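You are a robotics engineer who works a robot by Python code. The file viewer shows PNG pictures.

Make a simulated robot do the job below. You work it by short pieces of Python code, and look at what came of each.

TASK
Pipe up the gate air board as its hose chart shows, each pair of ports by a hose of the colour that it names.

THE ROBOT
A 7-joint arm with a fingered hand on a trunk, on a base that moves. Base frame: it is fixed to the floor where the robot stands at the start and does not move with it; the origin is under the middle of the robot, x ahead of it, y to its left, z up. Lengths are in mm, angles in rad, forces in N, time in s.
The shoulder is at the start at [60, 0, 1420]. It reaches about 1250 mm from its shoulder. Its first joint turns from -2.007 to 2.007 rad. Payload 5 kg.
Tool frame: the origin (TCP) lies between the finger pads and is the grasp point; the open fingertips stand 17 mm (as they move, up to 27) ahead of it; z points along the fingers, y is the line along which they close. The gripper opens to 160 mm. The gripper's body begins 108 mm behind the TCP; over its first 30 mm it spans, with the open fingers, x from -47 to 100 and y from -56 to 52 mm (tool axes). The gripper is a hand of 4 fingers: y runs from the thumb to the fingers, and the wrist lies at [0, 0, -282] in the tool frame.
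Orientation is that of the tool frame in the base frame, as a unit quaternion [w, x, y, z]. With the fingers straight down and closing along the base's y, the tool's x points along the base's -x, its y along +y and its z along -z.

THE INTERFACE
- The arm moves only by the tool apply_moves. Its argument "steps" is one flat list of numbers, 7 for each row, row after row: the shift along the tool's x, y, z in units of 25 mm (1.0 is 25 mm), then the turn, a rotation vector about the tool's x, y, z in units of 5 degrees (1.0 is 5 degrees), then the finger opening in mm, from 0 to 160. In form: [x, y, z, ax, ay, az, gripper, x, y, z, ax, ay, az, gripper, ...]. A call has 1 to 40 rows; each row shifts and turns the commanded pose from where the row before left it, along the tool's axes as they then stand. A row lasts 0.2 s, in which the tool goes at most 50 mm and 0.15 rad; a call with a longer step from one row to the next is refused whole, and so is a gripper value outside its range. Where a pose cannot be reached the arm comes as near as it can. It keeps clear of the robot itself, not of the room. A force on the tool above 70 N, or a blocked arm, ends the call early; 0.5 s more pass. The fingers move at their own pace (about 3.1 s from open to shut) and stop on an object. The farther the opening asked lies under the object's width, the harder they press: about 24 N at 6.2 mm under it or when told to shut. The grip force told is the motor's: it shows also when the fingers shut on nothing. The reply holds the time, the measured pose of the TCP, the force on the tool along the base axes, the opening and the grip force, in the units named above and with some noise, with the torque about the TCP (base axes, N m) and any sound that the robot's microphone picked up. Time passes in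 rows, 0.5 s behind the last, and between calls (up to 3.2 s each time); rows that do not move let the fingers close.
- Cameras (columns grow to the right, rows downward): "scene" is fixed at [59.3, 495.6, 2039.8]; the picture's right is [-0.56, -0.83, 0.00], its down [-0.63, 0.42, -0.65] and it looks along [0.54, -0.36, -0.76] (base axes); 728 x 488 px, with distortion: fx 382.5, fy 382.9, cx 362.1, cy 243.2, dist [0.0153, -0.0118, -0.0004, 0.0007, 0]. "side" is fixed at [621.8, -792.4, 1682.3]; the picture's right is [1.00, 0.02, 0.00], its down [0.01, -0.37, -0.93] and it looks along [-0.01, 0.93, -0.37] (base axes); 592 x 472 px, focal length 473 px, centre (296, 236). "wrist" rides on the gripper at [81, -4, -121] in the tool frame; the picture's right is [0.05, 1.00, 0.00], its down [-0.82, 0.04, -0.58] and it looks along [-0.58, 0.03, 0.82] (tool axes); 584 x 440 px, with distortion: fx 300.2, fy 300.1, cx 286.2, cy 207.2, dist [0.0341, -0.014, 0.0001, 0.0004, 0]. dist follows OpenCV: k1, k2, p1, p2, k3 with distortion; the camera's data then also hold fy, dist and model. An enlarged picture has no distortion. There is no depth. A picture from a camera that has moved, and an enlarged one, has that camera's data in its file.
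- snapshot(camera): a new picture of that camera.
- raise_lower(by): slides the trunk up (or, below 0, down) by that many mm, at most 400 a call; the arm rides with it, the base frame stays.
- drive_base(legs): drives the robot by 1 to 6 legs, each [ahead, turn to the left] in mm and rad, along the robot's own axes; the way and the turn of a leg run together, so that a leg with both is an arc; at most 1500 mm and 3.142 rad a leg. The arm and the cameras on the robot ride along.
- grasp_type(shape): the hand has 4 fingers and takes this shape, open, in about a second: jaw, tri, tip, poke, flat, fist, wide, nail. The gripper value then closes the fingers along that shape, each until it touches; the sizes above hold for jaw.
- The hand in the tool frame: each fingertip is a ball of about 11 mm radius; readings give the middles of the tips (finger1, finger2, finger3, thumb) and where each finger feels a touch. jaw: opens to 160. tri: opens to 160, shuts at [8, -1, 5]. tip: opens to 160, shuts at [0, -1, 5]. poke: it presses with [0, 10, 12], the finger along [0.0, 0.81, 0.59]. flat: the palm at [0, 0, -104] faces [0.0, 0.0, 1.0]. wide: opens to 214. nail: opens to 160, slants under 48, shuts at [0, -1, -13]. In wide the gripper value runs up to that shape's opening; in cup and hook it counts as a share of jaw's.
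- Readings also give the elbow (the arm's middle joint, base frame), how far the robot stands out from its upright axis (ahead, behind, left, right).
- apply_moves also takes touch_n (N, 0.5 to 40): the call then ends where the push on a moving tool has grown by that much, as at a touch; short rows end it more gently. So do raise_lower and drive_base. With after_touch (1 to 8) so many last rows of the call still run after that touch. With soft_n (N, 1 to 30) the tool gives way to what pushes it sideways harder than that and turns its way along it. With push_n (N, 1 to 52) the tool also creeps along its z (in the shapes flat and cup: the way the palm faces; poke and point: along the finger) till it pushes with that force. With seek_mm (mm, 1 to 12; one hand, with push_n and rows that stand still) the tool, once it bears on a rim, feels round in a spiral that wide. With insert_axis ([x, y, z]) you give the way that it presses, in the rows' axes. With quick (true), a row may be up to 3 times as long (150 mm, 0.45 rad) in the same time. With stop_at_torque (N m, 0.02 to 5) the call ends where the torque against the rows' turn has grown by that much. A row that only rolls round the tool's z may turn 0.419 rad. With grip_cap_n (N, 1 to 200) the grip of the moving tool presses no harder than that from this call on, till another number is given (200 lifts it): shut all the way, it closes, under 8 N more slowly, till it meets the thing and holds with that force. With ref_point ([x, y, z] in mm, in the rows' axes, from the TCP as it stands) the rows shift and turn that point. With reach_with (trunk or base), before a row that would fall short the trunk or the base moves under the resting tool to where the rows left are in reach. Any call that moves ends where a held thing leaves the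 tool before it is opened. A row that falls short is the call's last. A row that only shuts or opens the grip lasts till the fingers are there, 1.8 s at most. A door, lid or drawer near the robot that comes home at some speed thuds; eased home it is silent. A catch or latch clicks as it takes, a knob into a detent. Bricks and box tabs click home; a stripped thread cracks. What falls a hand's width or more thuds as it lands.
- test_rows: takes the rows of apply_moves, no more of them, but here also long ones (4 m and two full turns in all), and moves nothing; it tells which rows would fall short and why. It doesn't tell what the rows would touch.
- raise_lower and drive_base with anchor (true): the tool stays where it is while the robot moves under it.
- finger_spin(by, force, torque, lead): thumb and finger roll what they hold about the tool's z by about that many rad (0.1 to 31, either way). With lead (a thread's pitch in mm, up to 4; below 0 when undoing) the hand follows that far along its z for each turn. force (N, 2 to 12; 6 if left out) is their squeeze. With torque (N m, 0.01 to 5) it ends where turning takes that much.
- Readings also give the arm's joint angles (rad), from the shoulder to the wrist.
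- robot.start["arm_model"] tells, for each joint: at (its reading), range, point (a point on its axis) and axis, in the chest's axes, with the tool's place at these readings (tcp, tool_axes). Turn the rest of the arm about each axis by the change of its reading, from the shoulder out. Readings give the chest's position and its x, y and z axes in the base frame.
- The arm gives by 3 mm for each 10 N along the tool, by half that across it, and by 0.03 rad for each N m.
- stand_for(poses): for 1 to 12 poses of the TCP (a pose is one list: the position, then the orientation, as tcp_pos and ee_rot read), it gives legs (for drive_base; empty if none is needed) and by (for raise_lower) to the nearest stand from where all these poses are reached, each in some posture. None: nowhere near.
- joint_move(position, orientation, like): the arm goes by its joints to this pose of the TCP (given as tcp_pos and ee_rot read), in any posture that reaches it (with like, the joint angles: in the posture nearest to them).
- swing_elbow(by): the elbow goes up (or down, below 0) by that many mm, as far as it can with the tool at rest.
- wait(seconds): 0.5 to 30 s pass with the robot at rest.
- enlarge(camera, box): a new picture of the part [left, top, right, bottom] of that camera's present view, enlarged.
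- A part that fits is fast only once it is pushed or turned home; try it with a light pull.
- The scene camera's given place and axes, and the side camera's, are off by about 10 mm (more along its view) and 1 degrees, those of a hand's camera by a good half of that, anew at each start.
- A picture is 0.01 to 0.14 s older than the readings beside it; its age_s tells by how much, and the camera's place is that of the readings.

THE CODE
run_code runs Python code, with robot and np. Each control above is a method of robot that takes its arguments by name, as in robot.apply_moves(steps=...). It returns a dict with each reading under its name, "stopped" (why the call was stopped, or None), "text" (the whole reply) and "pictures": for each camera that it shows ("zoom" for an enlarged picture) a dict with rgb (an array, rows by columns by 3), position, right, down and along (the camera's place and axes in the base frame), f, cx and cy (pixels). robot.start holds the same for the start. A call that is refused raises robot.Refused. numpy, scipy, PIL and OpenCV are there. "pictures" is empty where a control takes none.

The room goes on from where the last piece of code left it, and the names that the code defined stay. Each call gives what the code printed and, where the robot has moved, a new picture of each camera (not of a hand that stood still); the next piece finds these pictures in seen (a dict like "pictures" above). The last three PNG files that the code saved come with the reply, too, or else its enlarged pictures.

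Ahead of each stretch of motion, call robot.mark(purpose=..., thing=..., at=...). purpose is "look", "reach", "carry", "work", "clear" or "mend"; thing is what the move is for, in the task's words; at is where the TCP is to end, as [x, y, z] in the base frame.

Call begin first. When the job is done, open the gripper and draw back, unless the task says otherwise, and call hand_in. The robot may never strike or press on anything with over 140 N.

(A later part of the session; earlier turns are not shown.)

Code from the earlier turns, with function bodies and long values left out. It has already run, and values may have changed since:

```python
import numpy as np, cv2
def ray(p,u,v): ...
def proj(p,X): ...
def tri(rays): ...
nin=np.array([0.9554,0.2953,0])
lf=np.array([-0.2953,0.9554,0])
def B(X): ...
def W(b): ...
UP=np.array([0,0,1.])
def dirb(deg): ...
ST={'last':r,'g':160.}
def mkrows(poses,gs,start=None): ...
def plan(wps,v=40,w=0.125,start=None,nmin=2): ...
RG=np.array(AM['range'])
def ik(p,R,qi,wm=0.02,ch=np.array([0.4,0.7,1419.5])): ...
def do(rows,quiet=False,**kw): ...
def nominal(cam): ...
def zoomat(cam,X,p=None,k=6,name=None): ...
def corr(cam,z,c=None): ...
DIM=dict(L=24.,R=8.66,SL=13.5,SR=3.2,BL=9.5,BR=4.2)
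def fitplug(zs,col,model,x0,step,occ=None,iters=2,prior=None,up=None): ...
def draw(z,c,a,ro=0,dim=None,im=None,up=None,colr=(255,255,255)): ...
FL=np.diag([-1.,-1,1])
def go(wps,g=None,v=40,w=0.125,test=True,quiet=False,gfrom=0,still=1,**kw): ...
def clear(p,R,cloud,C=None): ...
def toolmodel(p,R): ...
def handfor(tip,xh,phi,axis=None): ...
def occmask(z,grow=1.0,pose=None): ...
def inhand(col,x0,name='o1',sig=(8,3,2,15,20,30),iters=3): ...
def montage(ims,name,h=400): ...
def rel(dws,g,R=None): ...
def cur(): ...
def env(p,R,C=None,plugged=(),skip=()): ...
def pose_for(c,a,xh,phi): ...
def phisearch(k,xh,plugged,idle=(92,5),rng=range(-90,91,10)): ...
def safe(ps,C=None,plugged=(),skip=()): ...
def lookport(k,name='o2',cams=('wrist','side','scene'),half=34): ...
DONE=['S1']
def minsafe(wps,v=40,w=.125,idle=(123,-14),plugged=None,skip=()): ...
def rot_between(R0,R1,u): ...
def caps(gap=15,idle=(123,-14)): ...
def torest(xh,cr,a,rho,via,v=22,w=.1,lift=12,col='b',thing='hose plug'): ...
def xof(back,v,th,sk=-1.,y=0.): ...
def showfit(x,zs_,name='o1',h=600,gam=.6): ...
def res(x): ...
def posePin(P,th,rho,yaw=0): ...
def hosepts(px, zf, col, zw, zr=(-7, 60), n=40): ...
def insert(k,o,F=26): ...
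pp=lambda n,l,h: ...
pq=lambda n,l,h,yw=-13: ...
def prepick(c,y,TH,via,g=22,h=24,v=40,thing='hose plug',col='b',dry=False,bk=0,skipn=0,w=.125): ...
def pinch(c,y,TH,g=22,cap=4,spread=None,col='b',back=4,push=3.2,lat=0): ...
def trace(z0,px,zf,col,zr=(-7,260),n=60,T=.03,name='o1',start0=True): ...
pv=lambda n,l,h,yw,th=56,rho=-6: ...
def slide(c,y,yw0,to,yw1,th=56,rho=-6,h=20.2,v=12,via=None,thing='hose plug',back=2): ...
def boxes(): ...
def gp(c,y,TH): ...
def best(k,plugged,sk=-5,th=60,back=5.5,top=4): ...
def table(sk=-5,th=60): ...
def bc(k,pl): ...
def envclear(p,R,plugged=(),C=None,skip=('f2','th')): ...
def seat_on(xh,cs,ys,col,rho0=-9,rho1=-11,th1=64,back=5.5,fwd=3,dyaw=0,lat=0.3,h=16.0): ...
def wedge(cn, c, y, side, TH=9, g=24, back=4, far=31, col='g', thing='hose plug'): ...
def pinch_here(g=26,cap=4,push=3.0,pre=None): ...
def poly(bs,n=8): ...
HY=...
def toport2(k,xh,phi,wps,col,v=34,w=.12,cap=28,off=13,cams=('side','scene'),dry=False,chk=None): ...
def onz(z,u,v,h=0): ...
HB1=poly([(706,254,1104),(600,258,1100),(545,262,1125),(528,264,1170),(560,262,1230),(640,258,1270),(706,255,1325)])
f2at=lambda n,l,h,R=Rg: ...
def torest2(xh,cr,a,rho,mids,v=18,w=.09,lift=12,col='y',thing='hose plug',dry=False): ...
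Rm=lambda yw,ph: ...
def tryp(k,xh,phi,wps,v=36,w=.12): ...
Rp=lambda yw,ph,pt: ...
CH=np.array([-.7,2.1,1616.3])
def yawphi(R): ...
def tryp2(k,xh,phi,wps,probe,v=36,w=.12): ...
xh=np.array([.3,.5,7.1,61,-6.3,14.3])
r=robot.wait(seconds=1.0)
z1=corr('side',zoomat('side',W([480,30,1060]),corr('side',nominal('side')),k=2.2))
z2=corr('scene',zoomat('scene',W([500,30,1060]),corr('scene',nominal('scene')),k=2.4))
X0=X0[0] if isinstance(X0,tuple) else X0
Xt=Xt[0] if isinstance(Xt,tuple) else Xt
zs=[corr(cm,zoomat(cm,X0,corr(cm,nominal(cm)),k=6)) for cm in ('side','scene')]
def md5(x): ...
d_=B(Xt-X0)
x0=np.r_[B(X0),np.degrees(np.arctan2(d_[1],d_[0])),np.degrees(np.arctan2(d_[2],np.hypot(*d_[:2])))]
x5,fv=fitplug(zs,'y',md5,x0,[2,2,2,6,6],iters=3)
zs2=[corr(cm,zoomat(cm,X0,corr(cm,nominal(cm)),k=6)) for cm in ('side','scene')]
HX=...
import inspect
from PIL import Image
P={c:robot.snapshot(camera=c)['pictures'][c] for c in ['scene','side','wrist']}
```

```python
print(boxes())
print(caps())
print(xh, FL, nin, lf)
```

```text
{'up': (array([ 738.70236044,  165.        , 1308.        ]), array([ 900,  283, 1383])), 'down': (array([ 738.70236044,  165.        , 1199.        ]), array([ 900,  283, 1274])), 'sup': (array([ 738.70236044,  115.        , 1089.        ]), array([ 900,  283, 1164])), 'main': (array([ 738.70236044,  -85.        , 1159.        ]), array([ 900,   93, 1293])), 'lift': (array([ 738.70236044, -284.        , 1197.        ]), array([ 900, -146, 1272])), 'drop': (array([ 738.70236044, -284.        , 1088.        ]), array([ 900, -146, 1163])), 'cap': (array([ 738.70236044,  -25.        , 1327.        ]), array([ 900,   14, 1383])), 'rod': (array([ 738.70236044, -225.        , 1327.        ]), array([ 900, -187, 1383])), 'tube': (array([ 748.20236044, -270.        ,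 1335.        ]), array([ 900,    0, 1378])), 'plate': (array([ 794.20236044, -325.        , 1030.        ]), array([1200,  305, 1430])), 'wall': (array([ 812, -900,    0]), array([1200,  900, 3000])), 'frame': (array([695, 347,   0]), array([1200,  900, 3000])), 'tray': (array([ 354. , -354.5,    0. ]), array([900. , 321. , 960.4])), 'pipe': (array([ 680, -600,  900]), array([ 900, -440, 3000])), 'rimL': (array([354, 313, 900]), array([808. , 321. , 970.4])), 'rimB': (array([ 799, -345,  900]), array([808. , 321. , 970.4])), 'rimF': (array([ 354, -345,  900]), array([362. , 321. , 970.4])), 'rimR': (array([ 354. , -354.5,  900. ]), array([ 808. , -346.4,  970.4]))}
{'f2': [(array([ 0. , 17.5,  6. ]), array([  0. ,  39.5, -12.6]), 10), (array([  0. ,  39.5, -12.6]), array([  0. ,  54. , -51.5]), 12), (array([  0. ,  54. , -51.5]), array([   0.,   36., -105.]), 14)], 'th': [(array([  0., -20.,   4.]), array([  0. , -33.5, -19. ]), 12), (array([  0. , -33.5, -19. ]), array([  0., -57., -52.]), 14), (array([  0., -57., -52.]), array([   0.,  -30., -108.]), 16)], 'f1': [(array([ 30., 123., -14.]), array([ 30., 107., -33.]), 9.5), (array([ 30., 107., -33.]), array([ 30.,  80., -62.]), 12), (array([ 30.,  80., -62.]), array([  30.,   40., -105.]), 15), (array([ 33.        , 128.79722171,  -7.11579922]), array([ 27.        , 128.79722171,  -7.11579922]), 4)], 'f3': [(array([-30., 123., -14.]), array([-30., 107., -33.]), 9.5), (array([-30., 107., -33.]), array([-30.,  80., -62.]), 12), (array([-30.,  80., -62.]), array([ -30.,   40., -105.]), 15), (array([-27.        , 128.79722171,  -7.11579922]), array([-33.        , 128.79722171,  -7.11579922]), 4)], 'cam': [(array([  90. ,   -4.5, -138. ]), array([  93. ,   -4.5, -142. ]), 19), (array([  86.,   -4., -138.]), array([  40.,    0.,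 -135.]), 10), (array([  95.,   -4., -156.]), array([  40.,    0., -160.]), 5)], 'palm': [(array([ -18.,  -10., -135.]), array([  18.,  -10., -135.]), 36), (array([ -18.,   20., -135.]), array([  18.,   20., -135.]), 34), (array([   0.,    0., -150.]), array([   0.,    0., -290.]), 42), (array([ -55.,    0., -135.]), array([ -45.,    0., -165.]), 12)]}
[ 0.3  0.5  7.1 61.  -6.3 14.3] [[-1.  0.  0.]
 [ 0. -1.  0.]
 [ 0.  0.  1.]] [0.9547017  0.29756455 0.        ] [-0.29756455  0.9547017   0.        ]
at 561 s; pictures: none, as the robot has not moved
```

```python
c5,a5,_,_=md5(x5)
zs=[corr(cam,zoomat(cam,c5+W([15,0,10]),corr(cam,nominal(cam)),k=6)) for cam in ('scene','side')]
Image.fromarray(zs[0]['rgb']).save('o1.png');Image.fromarray(zs[1]['rgb']).save('o2.png')
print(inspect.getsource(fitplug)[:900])
print(RG, B([0,0,0]), B([60,0,1420]))
```

```text
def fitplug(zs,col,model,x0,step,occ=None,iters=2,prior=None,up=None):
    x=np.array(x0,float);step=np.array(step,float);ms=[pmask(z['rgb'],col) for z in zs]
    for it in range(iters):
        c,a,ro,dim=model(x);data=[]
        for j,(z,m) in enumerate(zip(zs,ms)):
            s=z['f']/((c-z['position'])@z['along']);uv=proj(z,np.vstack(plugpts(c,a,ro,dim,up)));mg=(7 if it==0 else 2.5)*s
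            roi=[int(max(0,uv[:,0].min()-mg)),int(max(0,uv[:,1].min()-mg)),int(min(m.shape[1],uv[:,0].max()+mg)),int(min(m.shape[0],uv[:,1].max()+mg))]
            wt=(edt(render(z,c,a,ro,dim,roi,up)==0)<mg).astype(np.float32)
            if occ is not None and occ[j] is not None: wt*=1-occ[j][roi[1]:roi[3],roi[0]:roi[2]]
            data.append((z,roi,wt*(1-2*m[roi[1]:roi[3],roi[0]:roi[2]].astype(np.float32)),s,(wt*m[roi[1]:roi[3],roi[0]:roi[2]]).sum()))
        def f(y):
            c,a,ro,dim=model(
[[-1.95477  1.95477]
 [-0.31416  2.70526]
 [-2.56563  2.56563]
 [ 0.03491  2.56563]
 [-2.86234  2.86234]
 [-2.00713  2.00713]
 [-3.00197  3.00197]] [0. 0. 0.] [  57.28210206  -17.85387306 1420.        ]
at 561 s; pictures: o1.png, o2.png
```

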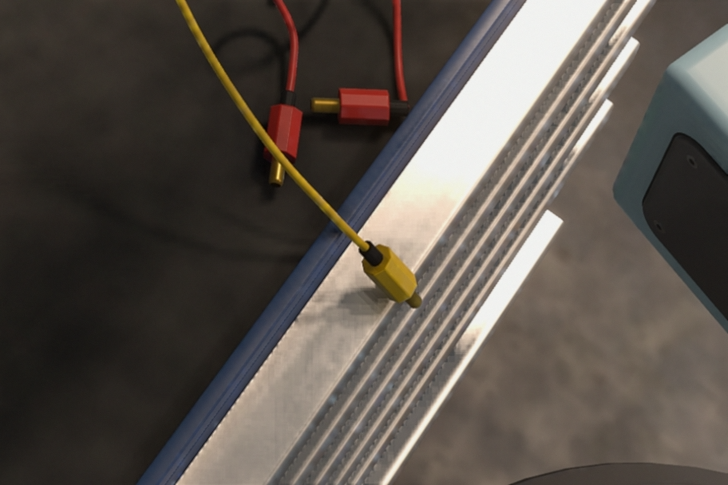

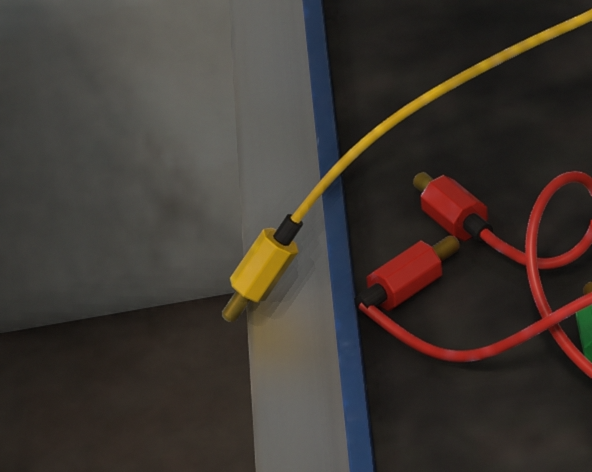

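```python
x5b,fv=fitplug(zs,'y',md5,x5,[2,2,2,6,6],iters=3);print(x5b.round(1),fv)
HX=poly([(344,45,967),(376,48,992),(408,47,1012),(470,30,1048),(523,31,1111),(552,45,1135),(620,65,1190),(690,72,1204)])
if '_boxes1' not in globals(): _boxes1=boxes
def boxes():
    o=_boxes1();o['handle']=(np.array([318,-330,905]),np.array([354,300,930.]));return o
xg=xof(5.8,-.6,62,sk=-2.5)
for phi in (-30,-20,-10,0,10,20,30):
    pg,Rg=pose_for(c5,a5,xg,phi)
    print(phi,B(pg).round(0),'z',B(Rg[:,2]).round(2),'y',B(Rg[:,1]).round(2),'open',env(pg,Rg,caps(gap=26,idle=(125,-15))),'\n   shut',env(pg,Rg,caps(gap=15,idle=(92,5))),clear(pg,Rg,HX,caps(gap=26)))
qn=np.array(ST['last']['joint angles']);p0,R0=cur()
pg,Rg=pose_for(c5,a5,xg,0)
for sgn in (1,-1):
    q=qn.copy();yw1=x5[3] if sgn<0 else x5[3]+360
    for u in np.linspace(0,1,9)[1:]:
        yw=yw1*u;pt=50*min(1,u*1.3);a=dirb(yw)*np.cos(np.radians(pt))-UP*np.sin(np.radians(pt))
        c=W([600,150,1400])*(1-u)+c5*u
        p,R=pose_for(c,a,xg,40*max(0,1-2*u));q,e=ik(p,R,q,ch=CH);print(sgn,round(yw),q.round(2),round(e,3))
```

```text
[ 328.3   39.6  944.9 -166.9  -50.2] 79.28141748054264
-30 [334.  40. 953.] z [-0.29  0.18 -0.94] y [-0.49  0.82  0.3 ] open {'f2': (14.8, 'handle'), 'th': (-16.6, 'rimF'), 'f1': (82.0, 'rimF'), 'f3': (46.5, 'rimF'), 'cam': (106.9, 'rimF'), 'palm': (72.1, 'rimF')} 
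   shut {'f2': (13.2, 'handle'), 'th': (-16.8, 'rimF'), 'f1': (66.3, 'handle'), 'f3': (30.2, 'handle'), 'cam': (106.9, 'rimF'), 'palm': (72.1, 'rimF')} {'f2': 20.1, 'th': 23.3, 'f1': 79.4, 'f3': 50.5, 'cam': 102.8, 'palm': 30.7}
-20 [333.  40. 954.] z [-0.25  0.11 -0.96] y [-0.38  0.9   0.2 ] open {'f2': (12.4, 'handle'), 'th': (-14.4, 'rimF'), 'f1': (75.1, 'rimF'), 'f3': (29.9, 'rimF'), 'cam': (112.5, 'rimF'), 'palm': (74.6, 'rimF')} 
   shut {'f2': (11.3, 'handle'), 'th': (-13.8, 'rimF'), 'f1': (54.1, 'handle'), 'f3': (16.1, 'rimF'), 'cam': (112.5, 'rimF'), 'palm': (74.6, 'rimF')} {'f2': 20.1, 'th': 23.2, 'f1': 79.4, 'f3': 50.2, 'cam': 104.4, 'palm': 34.7}
-10 [333.  40. 954.] z [-0.21  0.04 -0.98] y [-0.26  0.96  0.09] open {'f2': (9.9, 'handle'), 'th': (-7.6, 'rimF'), 'f1': (60.5, 'handle'), 'f3': (11.6, 'rimF'), 'cam': (116.4, 'rimF'), 'palm': (76.3, 'rimF')} 
   shut {'f2': (9.4, 'handle'), 'th': (-7.2, 'rimF'), 'f1': (40.2, 'handle'), 'f3': (0.9, 'rimF'), 'cam': (116.4, 'rimF'), 'palm': (76.3, 'rimF')} {'f2': 20.3, 'th': 23.0, 'f1': 79.1, 'f3': 49.6, 'cam': 105.6, 'palm': 38.1}
0 [333.  40. 954.] z [-0.19 -0.04 -0.98] y [-0.13  0.99 -0.02] open {'f2': (7.4, 'handle'), 'th': (-1.1, 'rimF'), 'f1': (39.7, 'handle'), 'f3': (-7.4, 'rimF'), 'cam': (118.1, 'rimF'), 'palm': (77.5, 'rimF')} 
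   shut {'f2': (7.5, 'handle'), 'th': (-0.9, 'rimF'), 'f1': (25.1, 'handle'), 'f3': (-12.4, 'rimF'), 'cam': (118.1, 'rimF'), 'palm': (77.5, 'rimF')} {'f2': 20.4, 'th': 22.8, 'f1': 78.8, 'f3': 48.6, 'cam': 106.3, 'palm': 40.6}
10 [333.  41. 954.] z [-0.18 -0.12 -0.98] y [ 0.01  0.99 -0.13] open {'f2': (4.3, 'rimF'), 'th': (4.9, 'rimF'), 'f1': (17.9, 'handle'), 'f3': (-21.6, 'tray'), 'cam': (117.4, 'rimF'), 'palm': (76.1, 'rimF')} 
   shut {'f2': (4.3, 'rimF'), 'th': (4.8, 'rimF'), 'f1': (9.8, 'handle'), 'f3': (-20.7, 'tray'), 'cam': (117.4, 'rimF'), 'palm': (76.1, 'rimF')} {'f2': 20.6, 'th': 22.6, 'f1': 78.3, 'f3': 47.2, 'cam': 106.6, 'palm': 42.6}
20 [333.  41. 954.] z [-0.18 -0.2  -0.96] y [ 0.14  0.96 -0.23] open {'f2': (-3.0, 'rimF'), 'th': (10.7, 'rimF'), 'f1': (1.2, 'handle'), 'f3': (-35.3, 'tray'), 'cam': (114.2, 'rimF'), 'palm': (73.2, 'rimF')} 
   shut {'f2': (-2.8, 'rimF'), 'th': (10.3, 'rimF'), 'f1': (-6.8, 'handle'), 'f3': (-32.1, 'tray'), 'cam': (114.2, 'rimF'), 'palm': (73.2, 'rimF')} {'f2': 20.9, 'th': 22.3, 'f1': 77.7, 'f3': 45.5, 'cam': 106.6, 'palm': 44.0}
30 [333.  41. 954.] z [-0.19 -0.28 -0.94] y [ 0.28  0.9  -0.33] open {'f2': (-10.2, 'rimF'), 'th': (16.0, 'rimF'), 'f1': (-12.9, 'handle'), 'f3': (-48.8, 'tray'), 'cam': (108.7, 'rimF'), 'palm': (69.4, 'rimF')} 
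   shut {'f2': (-9.9, 'rimF'), 'th': (14.4, 'handle'), 'f1': (-17.9, 'handle'), 'f3': (-42.7, 'tray'), 'cam': (108.7, 'rimF'), 'palm': (69.4, 'rimF')} {'f2': 21.2, 'th': 22.0, 'f1': 77.0, 'f3': 43.3, 'cam': 106.4, 'palm': 44.7}
1 24 [ 0.64  1.14  0.92  2.57 -0.24 -0.7   1.19] 0.15
1 48 [ 0.66  1.1   0.86  2.48 -0.34 -0.29  0.91] 0.0
1 72 [ 0.55  1.08  0.75  2.37 -0.33 -0.01  0.48] 0.0
1 96 [ 0.33  1.05  0.57  2.32 -0.29  0.06  0.  ] 0.0
1 120 [ 0.06  1.06  0.37  2.27 -0.38  0.09 -0.19] 0.0
1 144 [-0.28  1.12  0.12  2.27 -0.42 -0.07 -0.4 ] 0.0
1 169 [-0.47  1.25 -0.01  2.24 -0.51 -0.17 -0.62] 0.0
1 193 [-0.66  1.4  -0.12  2.2  -0.52 -0.28 -0.88] 0.0
-1 -21 [-0.23  0.94  0.69  2.57  0.67 -1.51  1.93] 0.179
-1 -42 [-0.63  0.83  0.4   2.47  1.14 -1.15  2.1 ] 0.0
-1 -63 [-0.68  0.88  0.33  2.32  1.53 -0.92  1.95] 0.0
-1 -84 [-0.43  1.01  0.49  2.22  1.72 -0.9   1.85] 0.0
-1 -105 [-0.34  1.09  0.45  2.22  1.7  -0.71  2.13] 0.0
-1 -126 [ 0.29  1.58  0.87  2.26  1.26 -1.21  2.44] 0.0
-1 -146 [ 0.56  1.88  0.9   2.24  1.07 -1.41  2.63] 0.0
-1 -167 [ 0.84  2.11  0.85  2.2   0.89 -1.51  2.76] 0.0
at 561 s; pictures: none, as the robot has not moved
```

```python
x5=x5b;c5,a5,_,_=md5(x5)
Co=caps(gap=22,idle=(122,-13));Cs=caps(gap=15,idle=(107,-2))
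for th in (40,45,50,55,60):
    best=[]
    for sk in (-12,-8,-4,0,4,8,12):
        for phi in range(-40,11,5):
            xg=xof(6,-.6,th,sk=sk);pg,Rg=pose_for(c5,a5,xg,phi)
            m=min(envclear(pg,Rg,(),Co,skip=()),envclear(pg,Rg,(),Cs,skip=()))
            best.append((m[0],sk,phi,m[1],m[2],B(Rg[:,1]).round(2).tolist()))
    best.sort(reverse=True);print(th,best[:3])
    phisearch('UO',xof(5.8,-.6,th,sk=-2.5),DONE,rng=range(20,71,10))
```

```text
40 [(np.float64(4.3), -8, -10, 'f3', 'rimF', [-0.18, 0.97, 0.14]), (np.float64(4.1), -4, -5, 'th', 'rimF', [-0.2, 0.98, 0.07]), (np.float64(4.0), 4, 10, 'f3', 'rimF', [-0.18, 0.97, -0.13])]
UO 20:8(f1/main) 30:3(f1/main) 40:4(f1/main) 50:10(f1/main) 60:16(f3/DO) 70:4(f1/down)
45 [(np.float64(2.5), 4, 10, 'f3', 'rimF', [-0.19, 0.97, -0.12]), (np.float64(2.4), -4, -5, 'th', 'rimF', [-0.2, 0.98, 0.06]), (np.float64(2.0), 0, 0, 'th', 'rimF', [-0.23, 0.97, -0.0])]
UO 20:8(f1/main) 30:3(f1/main) 40:7(f1/main) 50:12(f1/main) 60:14(f3/DO) 70:5(f1/down)
50 [(np.float64(0.8), -4, -5, 'th', 'rimF', [-0.19, 0.98, 0.06]), (np.float64(0.7), 4, 10, 'f3', 'rimF', [-0.2, 0.97, -0.11]), (np.float64(-0.0), 0, 0, 'th', 'rimF', [-0.23, 0.97, -0.0])]
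UO 20:9(f1/main) 30:3(f1/main) 40:8(f1/main) 50:14(f1/main) 60:10(f3/DO) 70:4(f3/DO)
55 [(np.float64(-1.3), -4, -5, 'f3', 'rimF', [-0.17, 0.98, 0.05]), (np.float64(-1.4), 4, 10, 'f3', 'rimF', [-0.21, 0.97, -0.1]), (np.float64(-2.0), 0, 0, 'th', 'rimF', [-0.23, 0.97, -0.0])]
UO 20:9(f1/main) 30:3(f1/main) 40:9(f1/main) 50:17(f1/main) 60:8(f3/DO) 70:3(f3/DO)
60 [(np.float64(-2.8), 4, 10, 'f3', 'rimF', [-0.23, 0.97, -0.09]), (np.float64(-4.0), -8, -15, 'th', 'rimF', [-0.16, 0.98, 0.12]), (np.float64(-4.1), 0, 0, 'th', 'rimF', [-0.23, 0.97, -0.0])]
UO 20:10(f1/main) 30:4(f1/main) 40:10(f1/main) 50:18(f1/main) 60:5(f3/DO) 70:2(f3/DO)
at 561 s; pictures: none, as the robot has not moved
```

```python
xg=xof(6,-.6,46,sk=-2.5);pg,Rg=pose_for(c5,a5,xg,-2.5)
ax=lambda yw,pt: dirb(yw)*np.cos(np.radians(pt))+UP*np.sin(np.radians(pt))
Rq=lambda yw,pt,ph=0,x=None: handfor(np.zeros(3),xg if x is None else x,ph,axis=ax(yw,pt))[1]
wps=[(W([570,145,1395]),Rq(45,-8,18)),(W([470,85,1280]),Rq(105,-28,0)),(W([372,48,1120]),Rq(170,-45,0)),(pg-Rg[:,2]*42,Rg)]
ps=plan(wps,44,.13);print(len(ps),minsafe(wps,44,.13),[min(clear(a_,b_,np.vstack([HX,HB1,HY]),caps(gap=24)).values()) for a_,b_ in ps])
t=robot.test_rows(steps=mkrows(ps,[24]*len(ps)))['text'];print(t[:300]);print(B(pg).round(1),env(pg,Rg,Co))
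```

```text
30 (30, 29, (16.6, 'th/rimF')) [119.1, 121.7, 125.8, 130.2, 134.7, 139.0, 142.9, 144.4, 142.4, 138.4, 132.6, 125.3, 116.7, 107.2, 97.6, 88.3, 80.7, 77.4, 79.8, 88.1, 98.1, 106.2, 114.8, 117.1, 104.8, 87.2, 65.1, 41.1, 27.9, 23.6]
every row is in reach
fingertips at the last pose, as now bent (base frame): [[217.0, 230.0, 1012.0], [293.0, 156.0, 990.0], [269.0, 259.0, 1017.0], [315.0, 116.0, 991.0]]
[332.2  40.1 954.1] {'f2': (8.8, 'handle'), 'th': (2.2, 'rimF'), 'f1': (45.7, 'handle'), 'f3': (8.2, 'rimF'), 'cam': (124.7, 'rimF'), 'palm': (83.7, 'rimF')}
at 561 s; pictures: scene, wrist, side
```

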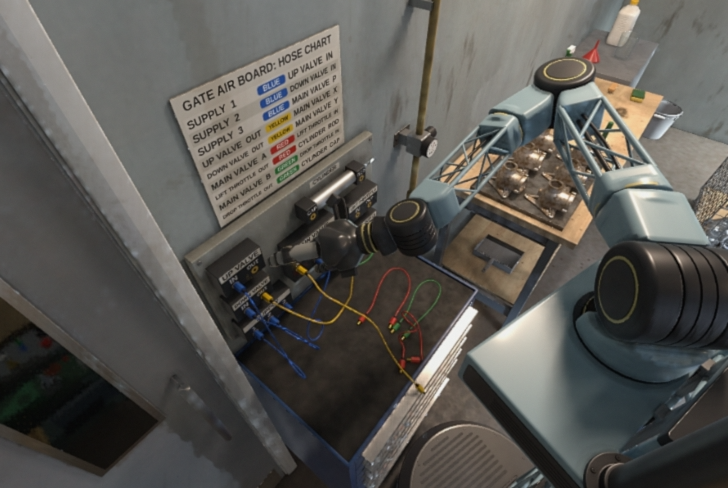

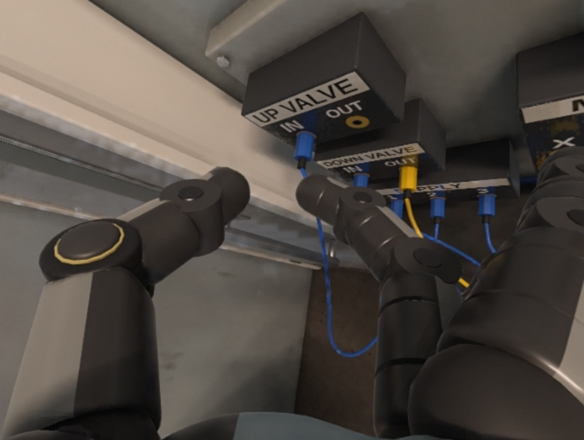

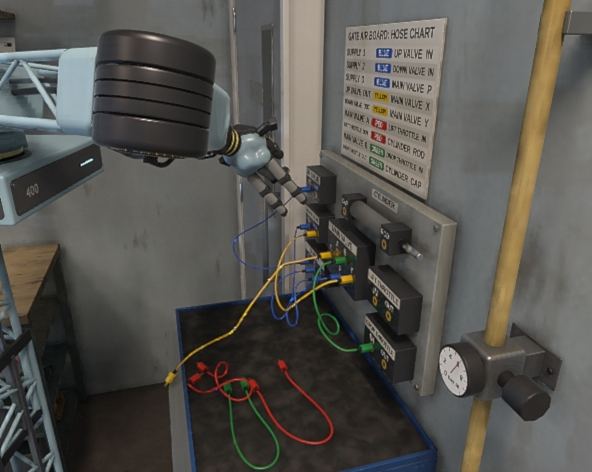

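```python
robot.mark(purpose='mend',thing='reach for the yellow plug that was pulled out and hangs over the front rim',at=[float(x) for x in pg])
r=go(wps,g=22,v=44,w=.13)
if r:
    zw=corr('wrist',zoomat('wrist',c5,corr('wrist',nominal('wrist')),k=3));zsd=corr('side',zoomat('side',c5+W([10,0,15]),corr('side',nominal('side')),k=6))
    xw,fv=fitplug([zw,zsd],'y',md5,x5,[2,2,2,6,6],occ=[occmask(zw),None],iters=3);print(xw.round(1),fv)
    Image.fromarray(draw(zw,*md5(xw))).save('o1.png');Image.fromarray(draw(zsd,*md5(xw))).save('o2.png')
```

```text
stopped: None | B [329.6  39.7 996.6]
{'time': 567.5, 'tcp_pos': [302.8, 136.0, 996.6], 'ft_force': [-0.6, -0.3, 0.2], 'wrist_torque': [0.01, -0.01, -0.01], 'width': 22.1, 'grasp_force': 0.1, 'fingertips': [[30.1, 125.4, -15.3], [0.4, 21.1, 6.1], [-30.2, 124.8, -15.2], [-0.2, -22.5, 4.0]], 'joint angles': [-0.782, 1.391, -0.208, 2.419, -0.316, -0.771, -1.08], 'elbow': [418.1, 342.9, 1661.9]}
["joints allow a turn about the tool's z of: [4.363, -2.094]", 'stops so far: 1, the hardest at 77 N']
err [0.1 1.6 0.6] [ 0.04 -0.07  0.04]
[ 328.6   39.6  945.3 -166.3  -50. ] 113.85019230446943
at 567 s; pictures: scene, wrist, side, o1.png, o2.png
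```

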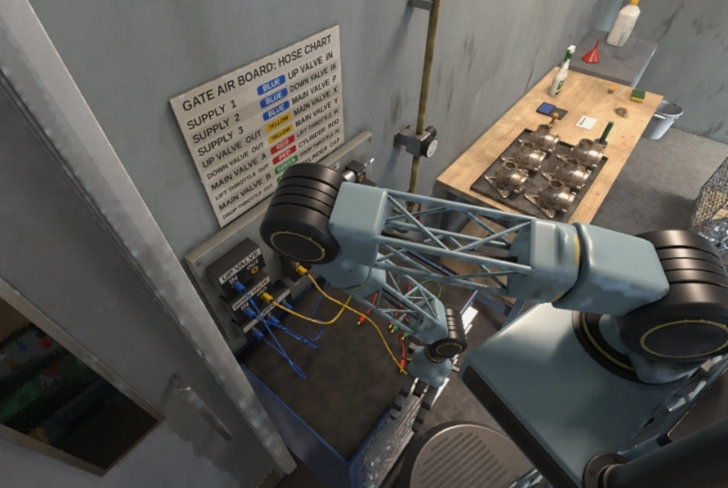

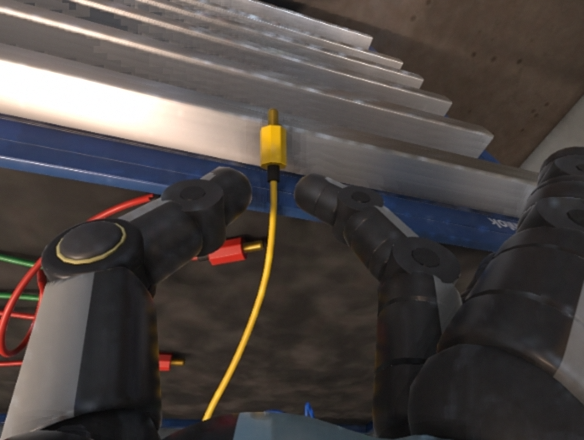

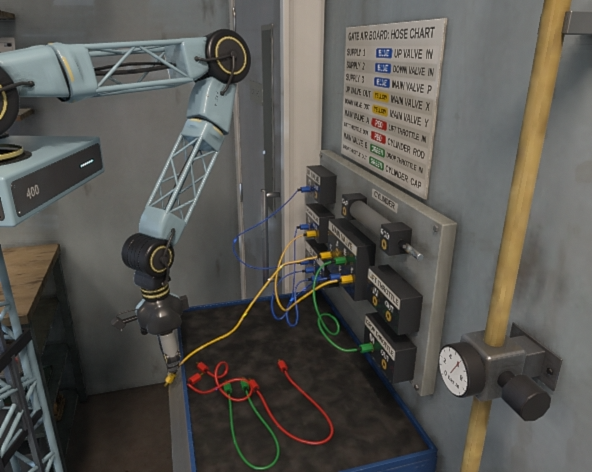

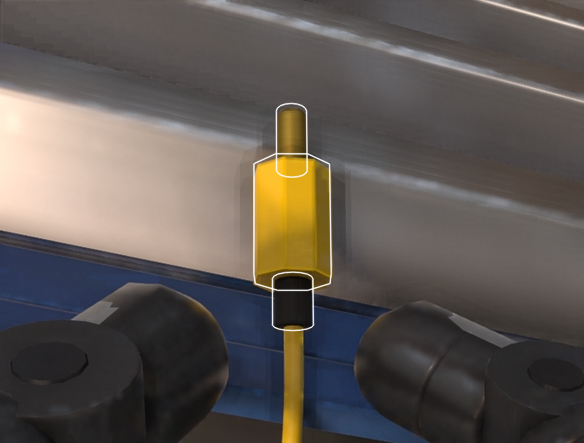

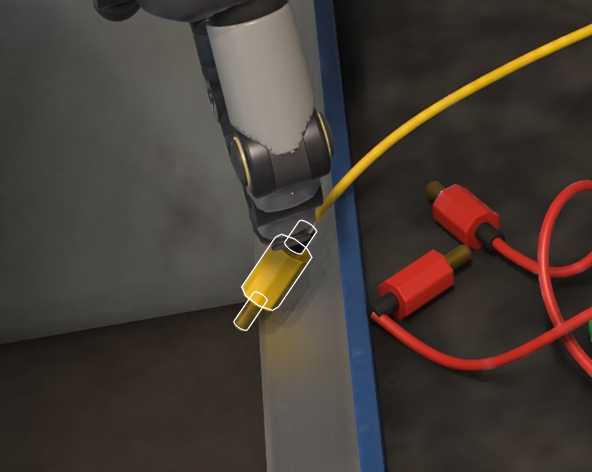

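```python
zw2=corr('wrist',zoomat('wrist',W([345,25,960]),corr('wrist',nominal('wrist')),k=2))
im=zw2['rgb'].copy();im=(255*(im/255.)**.7).astype(np.uint8);im=cv2.resize(im,None,fx=2,fy=2,interpolation=cv2.INTER_CUBIC)
for n_,z_,cl in [(354,970.4,(255,0,0)),(362,970.4,(0,255,0)),(354,960.4,(255,255,0)),(354,930,(0,255,255)),(318,930,(255,0,255))]:
    for l_ in np.arange(-40,100,10):
        u=proj(zw2,W([n_,l_,z_]))*2;cv2.circle(im,(int(u[0]),int(u[1])),2,cl,-1)
Image.fromarray(im).save('o1.png')
p,R=cur();im=cv2.resize(zsd['rgb'],None,fx=2,fy=2,interpolation=cv2.INTER_CUBIC)
for n_,z_,cl in [(354,970.4,(255,0,0)),(362,970.4,(0,255,0))]:
    for l_ in np.arange(-40,100,10):
        u=proj(zsd,W([n_,l_,z_]))*2;cv2.circle(im,(int(u[0]),int(u[1])),2,cl,-1)
for x_ in (-16,0,16):
    u=proj(zsd,p+R@np.array([x_,-35,-19.]))*2;cv2.circle(im,(int(u[0]),int(u[1])),3,(255,255,255),-1)
Image.fromarray(im).save('o2.png')
```

```text
at 567 s; pictures: o1.png, o2.png
```

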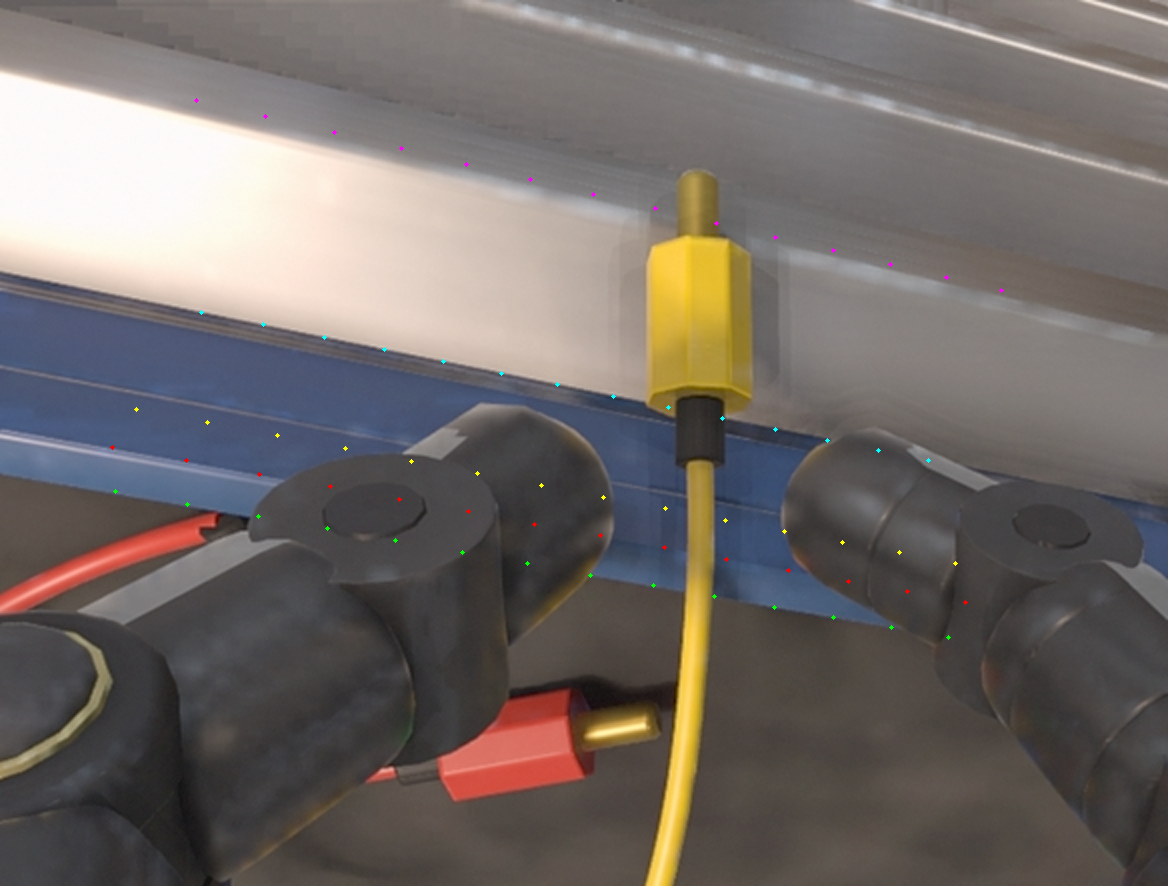

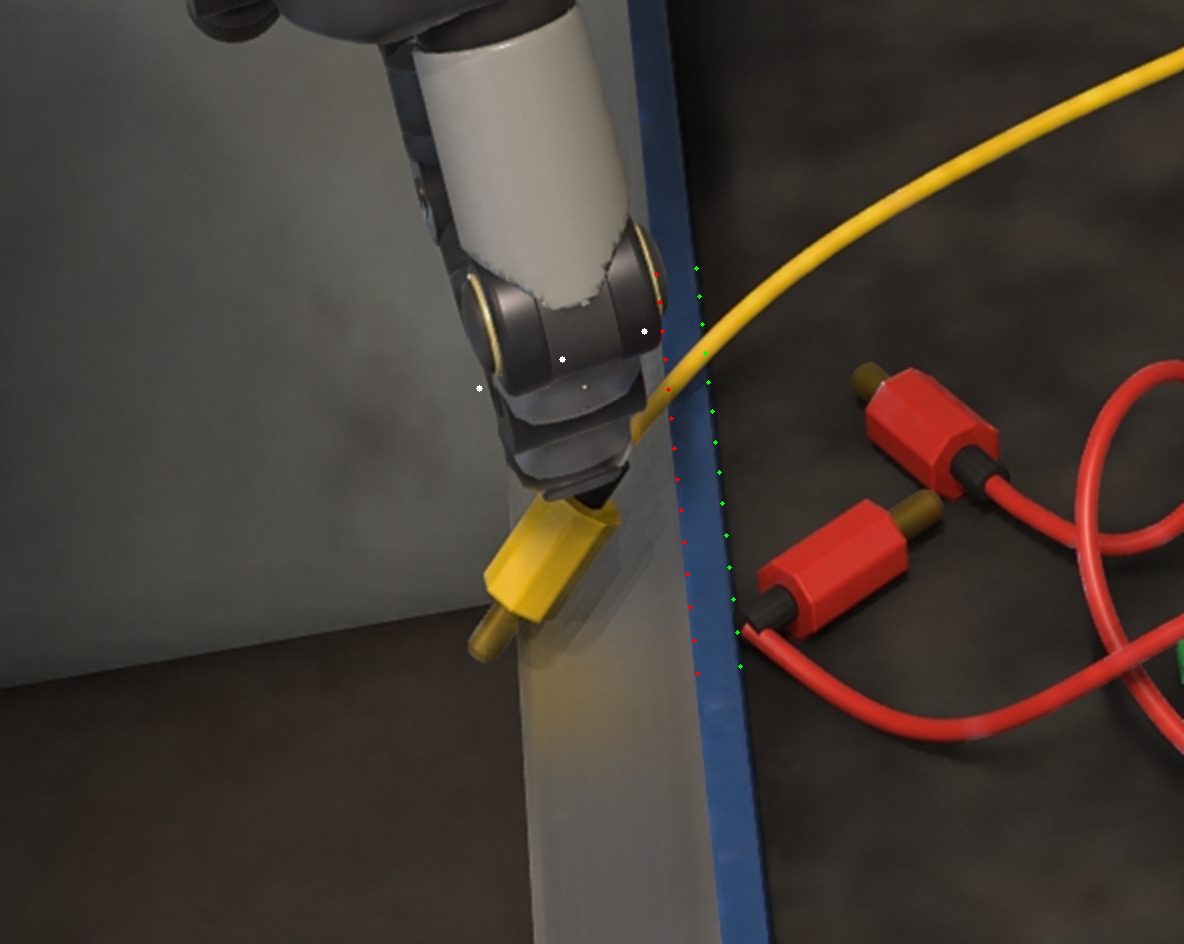

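```python
c5,a5,_,_=md5(xw)
xg=xof(5.8,-.3,44,sk=-5.5);pg,Rg=pose_for(c5,a5,xg,-6)
print(B(pg).round(1),B(Rg[:,1]).round(2),env(pg,Rg,Co),env(pg,Rg,Cs))
p0,R0=cur();ps=plan([(pg-Rg[:,2]*14,Rg),(pg,Rg)],v=6,w=.05,start=(p0,R0));ps+=[ps[-1]]
robot.mark(purpose='mend',thing='grip the yellow plug hanging over the front rim',at=[float(x) for x in pg])
r=do(mkrows(ps,[22]*len(ps),start=(p0,R0)),touch_n=3)
p,R=cur();print('err',B(p-pg).round(1))
zw=corr('wrist',zoomat('wrist',c5,corr('wrist',nominal('wrist')),k=3.5));zsd=corr('side',zoomat('side',c5+W([10,0,15]),corr('side',nominal('side')),k=6))
x6,fv=fitplug([zw],'y',md5,xw,[1,1,1,4,4],occ=[occmask(zw)],iters=3,prior=lambda y:(((y-xw)/[1.5,2,1.5,8,6])**2).sum()*3);print(x6.round(1),fv)
Image.fromarray(draw(zw,*md5(x6))).save('o1.png');Image.fromarray(draw(zsd,*md5(x6))).save('o2.png')
print('in tool',(R.T@(md5(x6)[0]-p)).round(1),'want',xg[:3].round(1))
```

```text
[332.2  39.5 954.5] [-0.18  0.98  0.08] {'f2': (10.3, 'handle'), 'th': (3.1, 'rimF'), 'f1': (48.6, 'handle'), 'f3': (9.4, 'rimF'), 'cam': (125.0, 'rimF'), 'palm': (83.8, 'rimF')} {'f2': (10.0, 'handle'), 'th': (3.3, 'rimF'), 'f1': (36.2, 'handle'), 'f3': (2.9, 'rimF'), 'cam': (125.0, 'rimF'), 'palm': (83.8, 'rimF')}
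stopped: None | B [334.6  41.7 954.7]
{'time': 569.9, 'tcp_pos': [307.0, 139.4, 954.7], 'ft_force': [-0.4, 0.4, 0.8], 'wrist_torque': [-0.01, 0.01, -0.01], 'width': 22.1, 'grasp_force': 0.1, 'fingertips': [[30.1, 125.4, -15.3], [0.4, 21.1, 6.1], [-30.2, 124.8, -15.2], [-0.2, -22.5, 4.0]], 'joint angles': [-0.738, 1.487, -0.194, 2.342, -0.33, -0.834, -1.079], 'elbow': [435.7, 329.9, 1608.0]}
["joints allow a turn about the tool's z of: [3.84, -1.571]", 'stops so far: 1, the hardest at 77 N']
err [1.1 1.6 0.2]
[ 329.2   40.7  946.  -167.2  -51.3] 20.309290371857937
in tool [ 4.9 -0.2  8.3] want [4.4 0.  8.8]
at 570 s; pictures: scene, wrist, side, o1.png, o2.png
```

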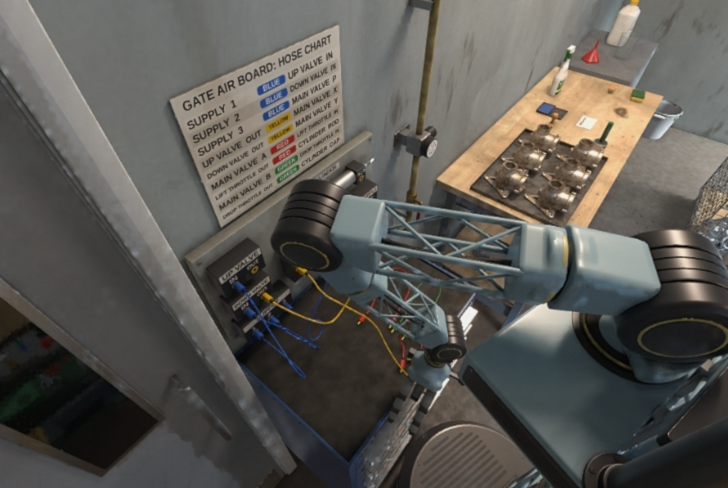

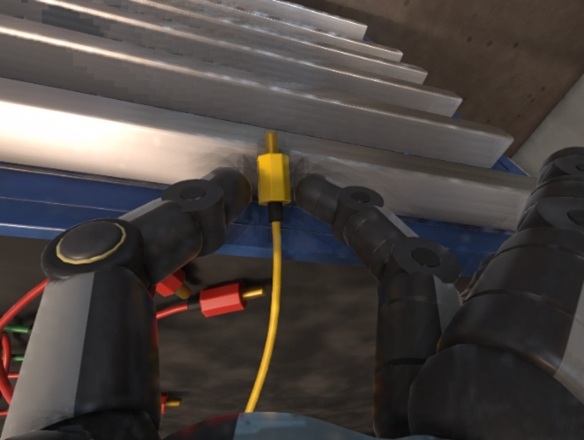

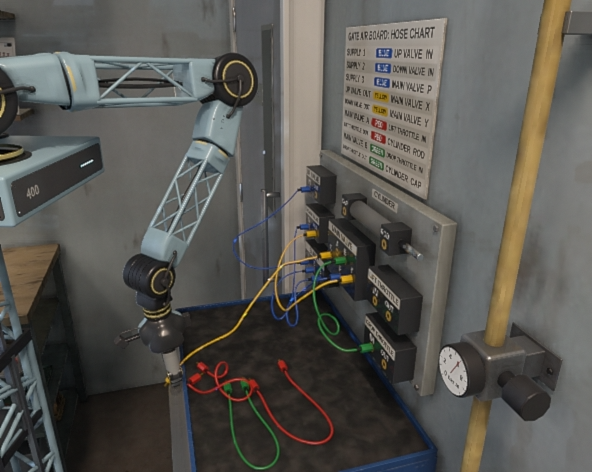

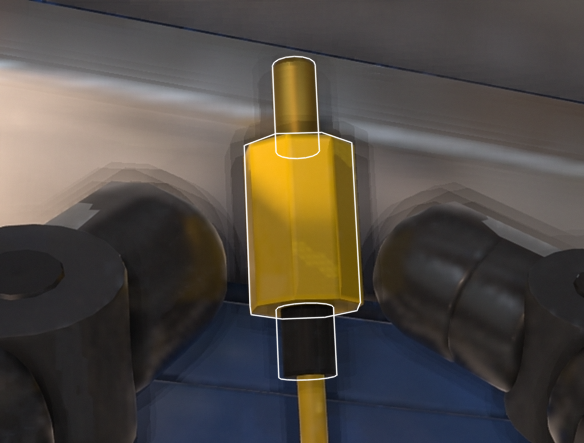

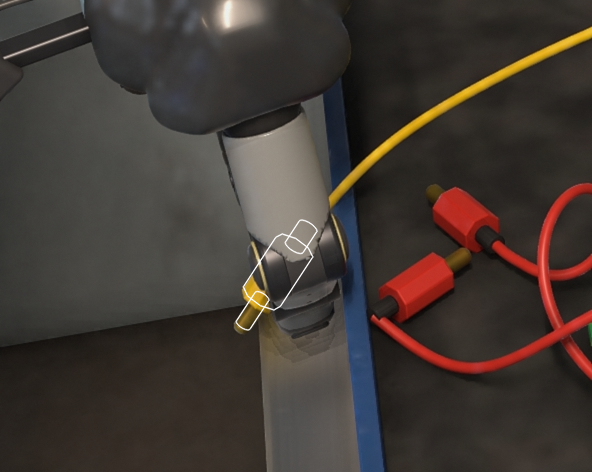

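```python
r=do([1.3/25,0,0,0,0,0,22]+[0,0,0,0,0,0,22]+[0,0,0,0,0,0,0]*3,grip_cap_n=5)
xh=inhand('y',xof(5.8,-.3,44,sk=-3),sig=(4,2,2,8,8,30))
```

```text
stopped: None | B [332.6  40.5 953.8]
{'time': 571.7, 'tcp_pos': [305.5, 137.6, 953.8], 'ft_force': [0.6, 0.5, 1.1], 'wrist_torque': [-0.03, -0.02, 0.0], 'width': 12.0, 'grasp_force': 5.0, 'fingertips': [[29.9, 108.7, -2.6], [0.4, 15.3, 5.4], [-29.5, 109.5, -2.3], [0.0, -19.5, 3.1]], 'joint angles': [-0.738, 1.489, -0.194, 2.344, -0.33, -0.838, -1.079], 'elbow': [434.9, 332.0, 1613.8]}
['mean force: [0.1, -0.04, 0.17]', 'touch: [-, [-0.2, 6.6, 4.9], -, [0.0, -8.9, 5.7]]', "joints allow a turn about the tool's z of: [3.84, -1.571]", 'stops so far: 1, the hardest at 77 N']
in hand [ 3.2 -1.4  9.1 43.4 -5.7  2.8] fit 30 tip [314.7  34.2 925.7] pitch -49.5 yaw -165.9
at 572 s; pictures: scene, wrist, side, o1.png
```

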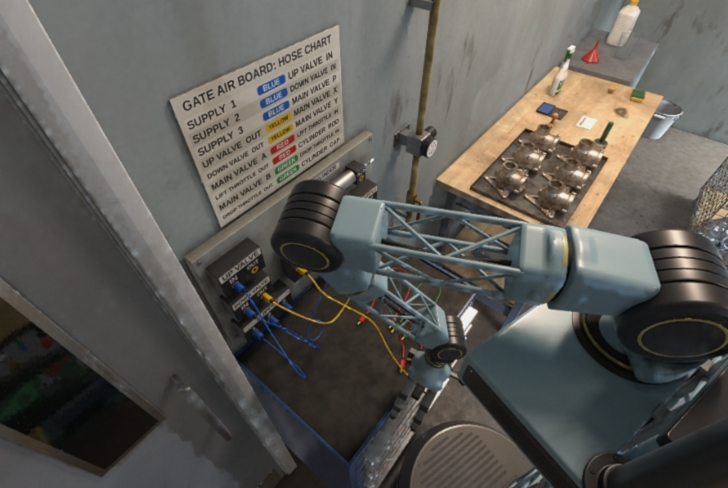

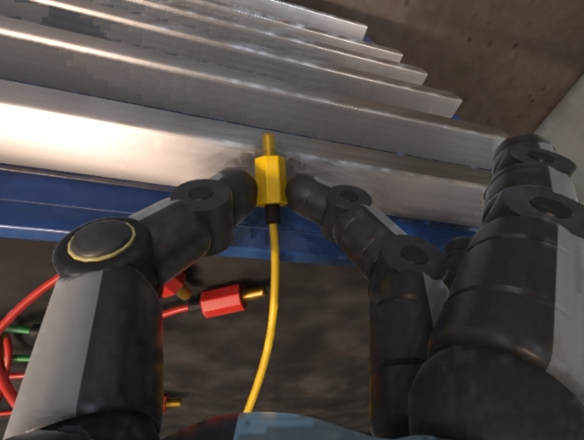

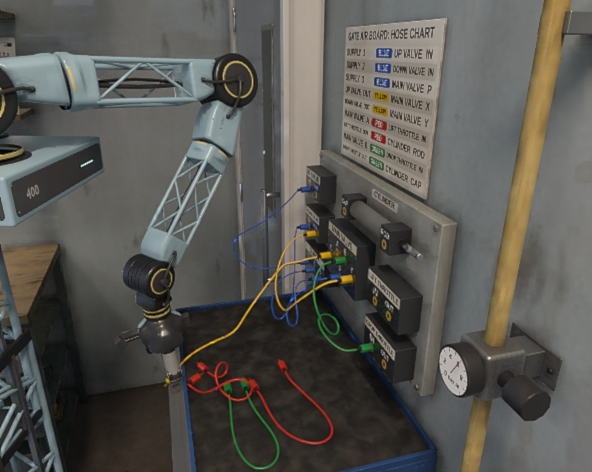

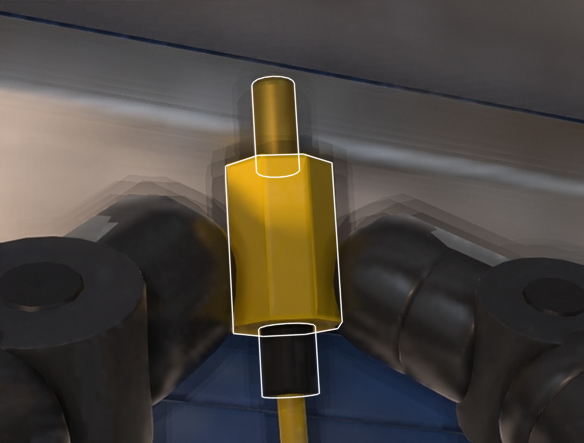

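```python
p0,R0=cur();xq=xh.copy();xq[4]=-4
wps=[(W([395,45,1095]),rot_between(R0,Rq(188,-49,0,xq),1)),(W([450,55,1225]),Rq(176,-44,0,xq)),(W([500,75,1305]),Rq(130,-26,0,xq)),(W([545,110,1335]),Rq(78,-8,8,xq))]
pl=p0+W([-1,0,34]);ps=plan(wps,36,.12,start=(pl,R0))
t=robot.test_rows(steps=mkrows([(pl,R0)]+ps,[0]*(len(ps)+1)))['text'];print(len(ps),t[:200],min(safe(ps,None,DONE)))
if t.startswith('every'):
    robot.mark(purpose='mend',thing='yellow hose: carry its loose plug back to UP VALVE OUT',at=[float(x) for x in wps[-1][0]])
    r=do(rel([[-.3,0,5],[-.4,0,11],[-.3,0,18]],0,R0),grip_cap_n=9)
    if not r['stopped']:
        r=go(wps,g=0,v=36,w=.12,grip_cap_n=28);xh=inhand('y',xh,sig=(4,2,3,10,8,30))
```

```text
25 every row is in reach
fingertips at the last pose, as now bent (base frame): [[598.0, 290.0, 1332.0], [501.0, 270.0, 1326.0], [591.0, 241.0, 1298.0], [468.0, 269.0, 1335.0]] (12.3, 'th/rimF')
stopped: None | B [330.9  36.4 988.3]
{'time': 572.7, 'tcp_pos': [305.1, 133.2, 988.3], 'ft_force': [0.0, 0.3, -0.5], 'wrist_torque': [0.02, -0.03, -0.02], 'width': 11.9, 'grasp_force': 8.7, 'fingertips': [[30.6, 95.2, 3.4], [0.4, 15.3, 5.4], [-29.4, 94.4, 4.1], [0.0, -19.5, 3.1]], 'joint angles': [-0.737, 1.421, -0.208, 2.412, -0.347, -0.841, -1.082], 'elbow': [437.6, 332.6, 1643.2]}
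['touch: [-, [-0.1, 6.9, 5.8], -, [-0.7, -8.9, 5.1]]', "joints allow a turn about the tool's z of: [4.189, -1.745]", 'stops so far: 1, the hardest at 77 N']
stopped: None | B [ 545.7  112.  1333.5]
{'time': 578.2, 'tcp_pos': [487.7, 269.3, 1333.5], 'ft_force': [0.5, -0.3, 0.4], 'wrist_torque': [0.01, 0.03, 0.0], 'width': 11.8, 'grasp_force': 24.1, 'fingertips': [[30.6, 95.8, 4.3], [-1.0, 13.8, 6.2], [-29.7, 94.7, 5.1], [-0.2, -17.7, 3.1]], 'joint angles': [0.361, 0.749, 0.684, 2.267, 0.557, 0.354, -0.283], 'elbow': [411.5, -101.4, 1953.4]}
['touch: [-, [-0.1, 6.8, 4.6], -, [-0.3, -9.1, 5.6]]', "joints allow a turn about the tool's z of: [3.84, -4.363]", 'stops so far: 1, the hardest at 77 N']
err [ 0.7  2.  -1.5] [ 0.32 -0.11  0.35]
in hand [ 3.1 -0.8  8.9 42.1 -6.7  1.5] fit 62 tip [ 550.   145.  1327.9] pitch -6.0 yaw 80.5
at 578 s; pictures: scene, wrist, side, o1.png
```

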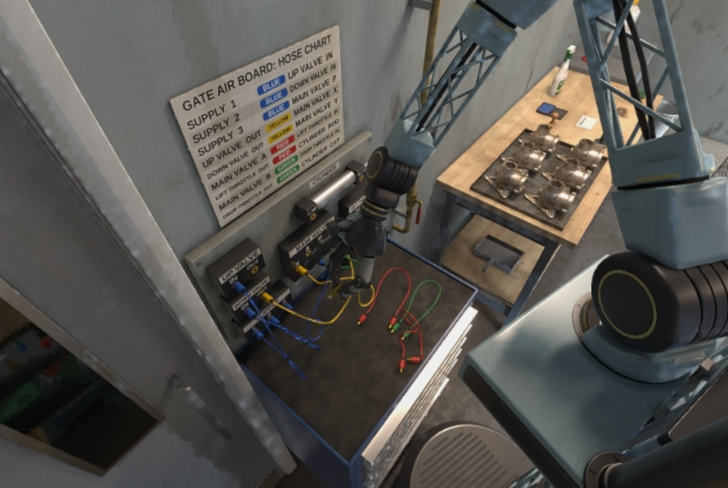

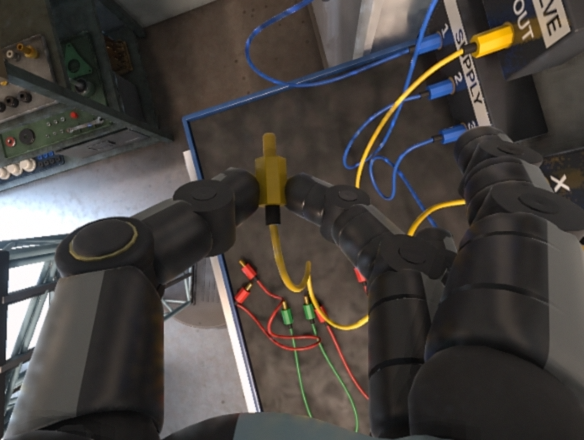

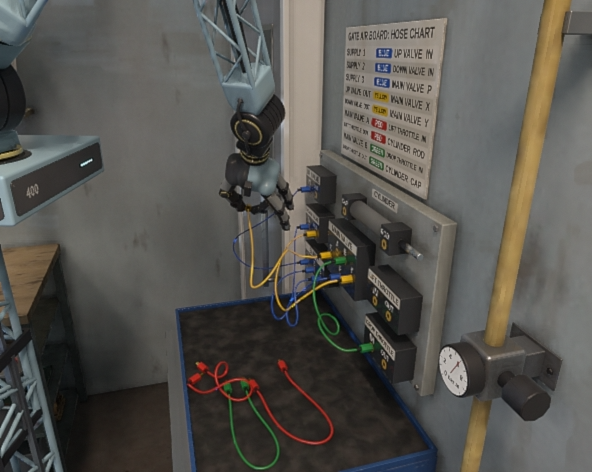

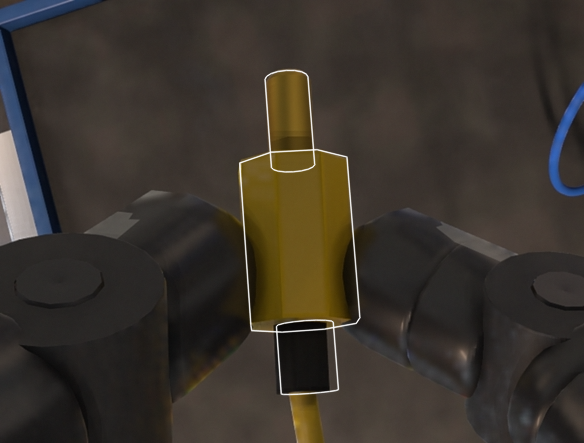

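```python
phisearch('UO',xh,DONE,idle=(95,4.5),rng=range(30,76,5))
wps=[(W([605,150,1345]),Rm(36,28))]
toport2('UO',xh,53,wps,'y',dry=True,chk=np.vstack([HB1,HY]));print(tryp2('UO',xh,53,wps,[53]))
z=corr('wrist',zoomat('wrist',toolmodel(*cur())(xh)[0],corr('wrist',nominal('wrist')),k=6));Image.fromarray((255*(z['rgb']/255.)**.55).astype(np.uint8)).save('o1.png')
z=corr('scene',zoomat('scene',toolmodel(*cur())(xh)[0],corr('scene',nominal('scene')),k=10));Image.fromarray(draw(z,*toolmodel(*cur())(xh))).save('o2.png')
```

```text
UO 30:3(f1/main) 35:6(f1/main) 40:10(f1/main) 45:13(f1/main) 50:15(f1/main) 55:17(th/up) 60:12(f3/DO) 65:7(f3/DO) 70:2(f1/down) 75:-5(f1/down)
16 min 15 (28.5, 'th/up') [96.0, 90.8, 84.5, 78.8, 73.8, 69.6, 65.6, 62.6, 59.8, 59.1, 59.1, 59.2, 54.2, 41.1, 35.0, 28.5]
hose [142.3, 143.7, 143.9, 143.5, 141.6, 134.3, 126.0, 116.5, 107.0, 96.2, 84.8, 72.1, 56.4, 41.1, 33.8, 32.2]
every row is in reach
fingertips at the last pose, as now bent (base frame): [[638.0, 332.0, 1250.0], [609.0, 387.0, 1311.0], [585.0, 355.0, 1234.0], [606.0, 402.0, 1339.0]]
(16, 'every row is in reach fingertips at the last pose, as now bent (base frame): [[662.0, 340.0, 1250.0]')
at 578 s; pictures: scene, wrist, side, o1.png, o2.png
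```

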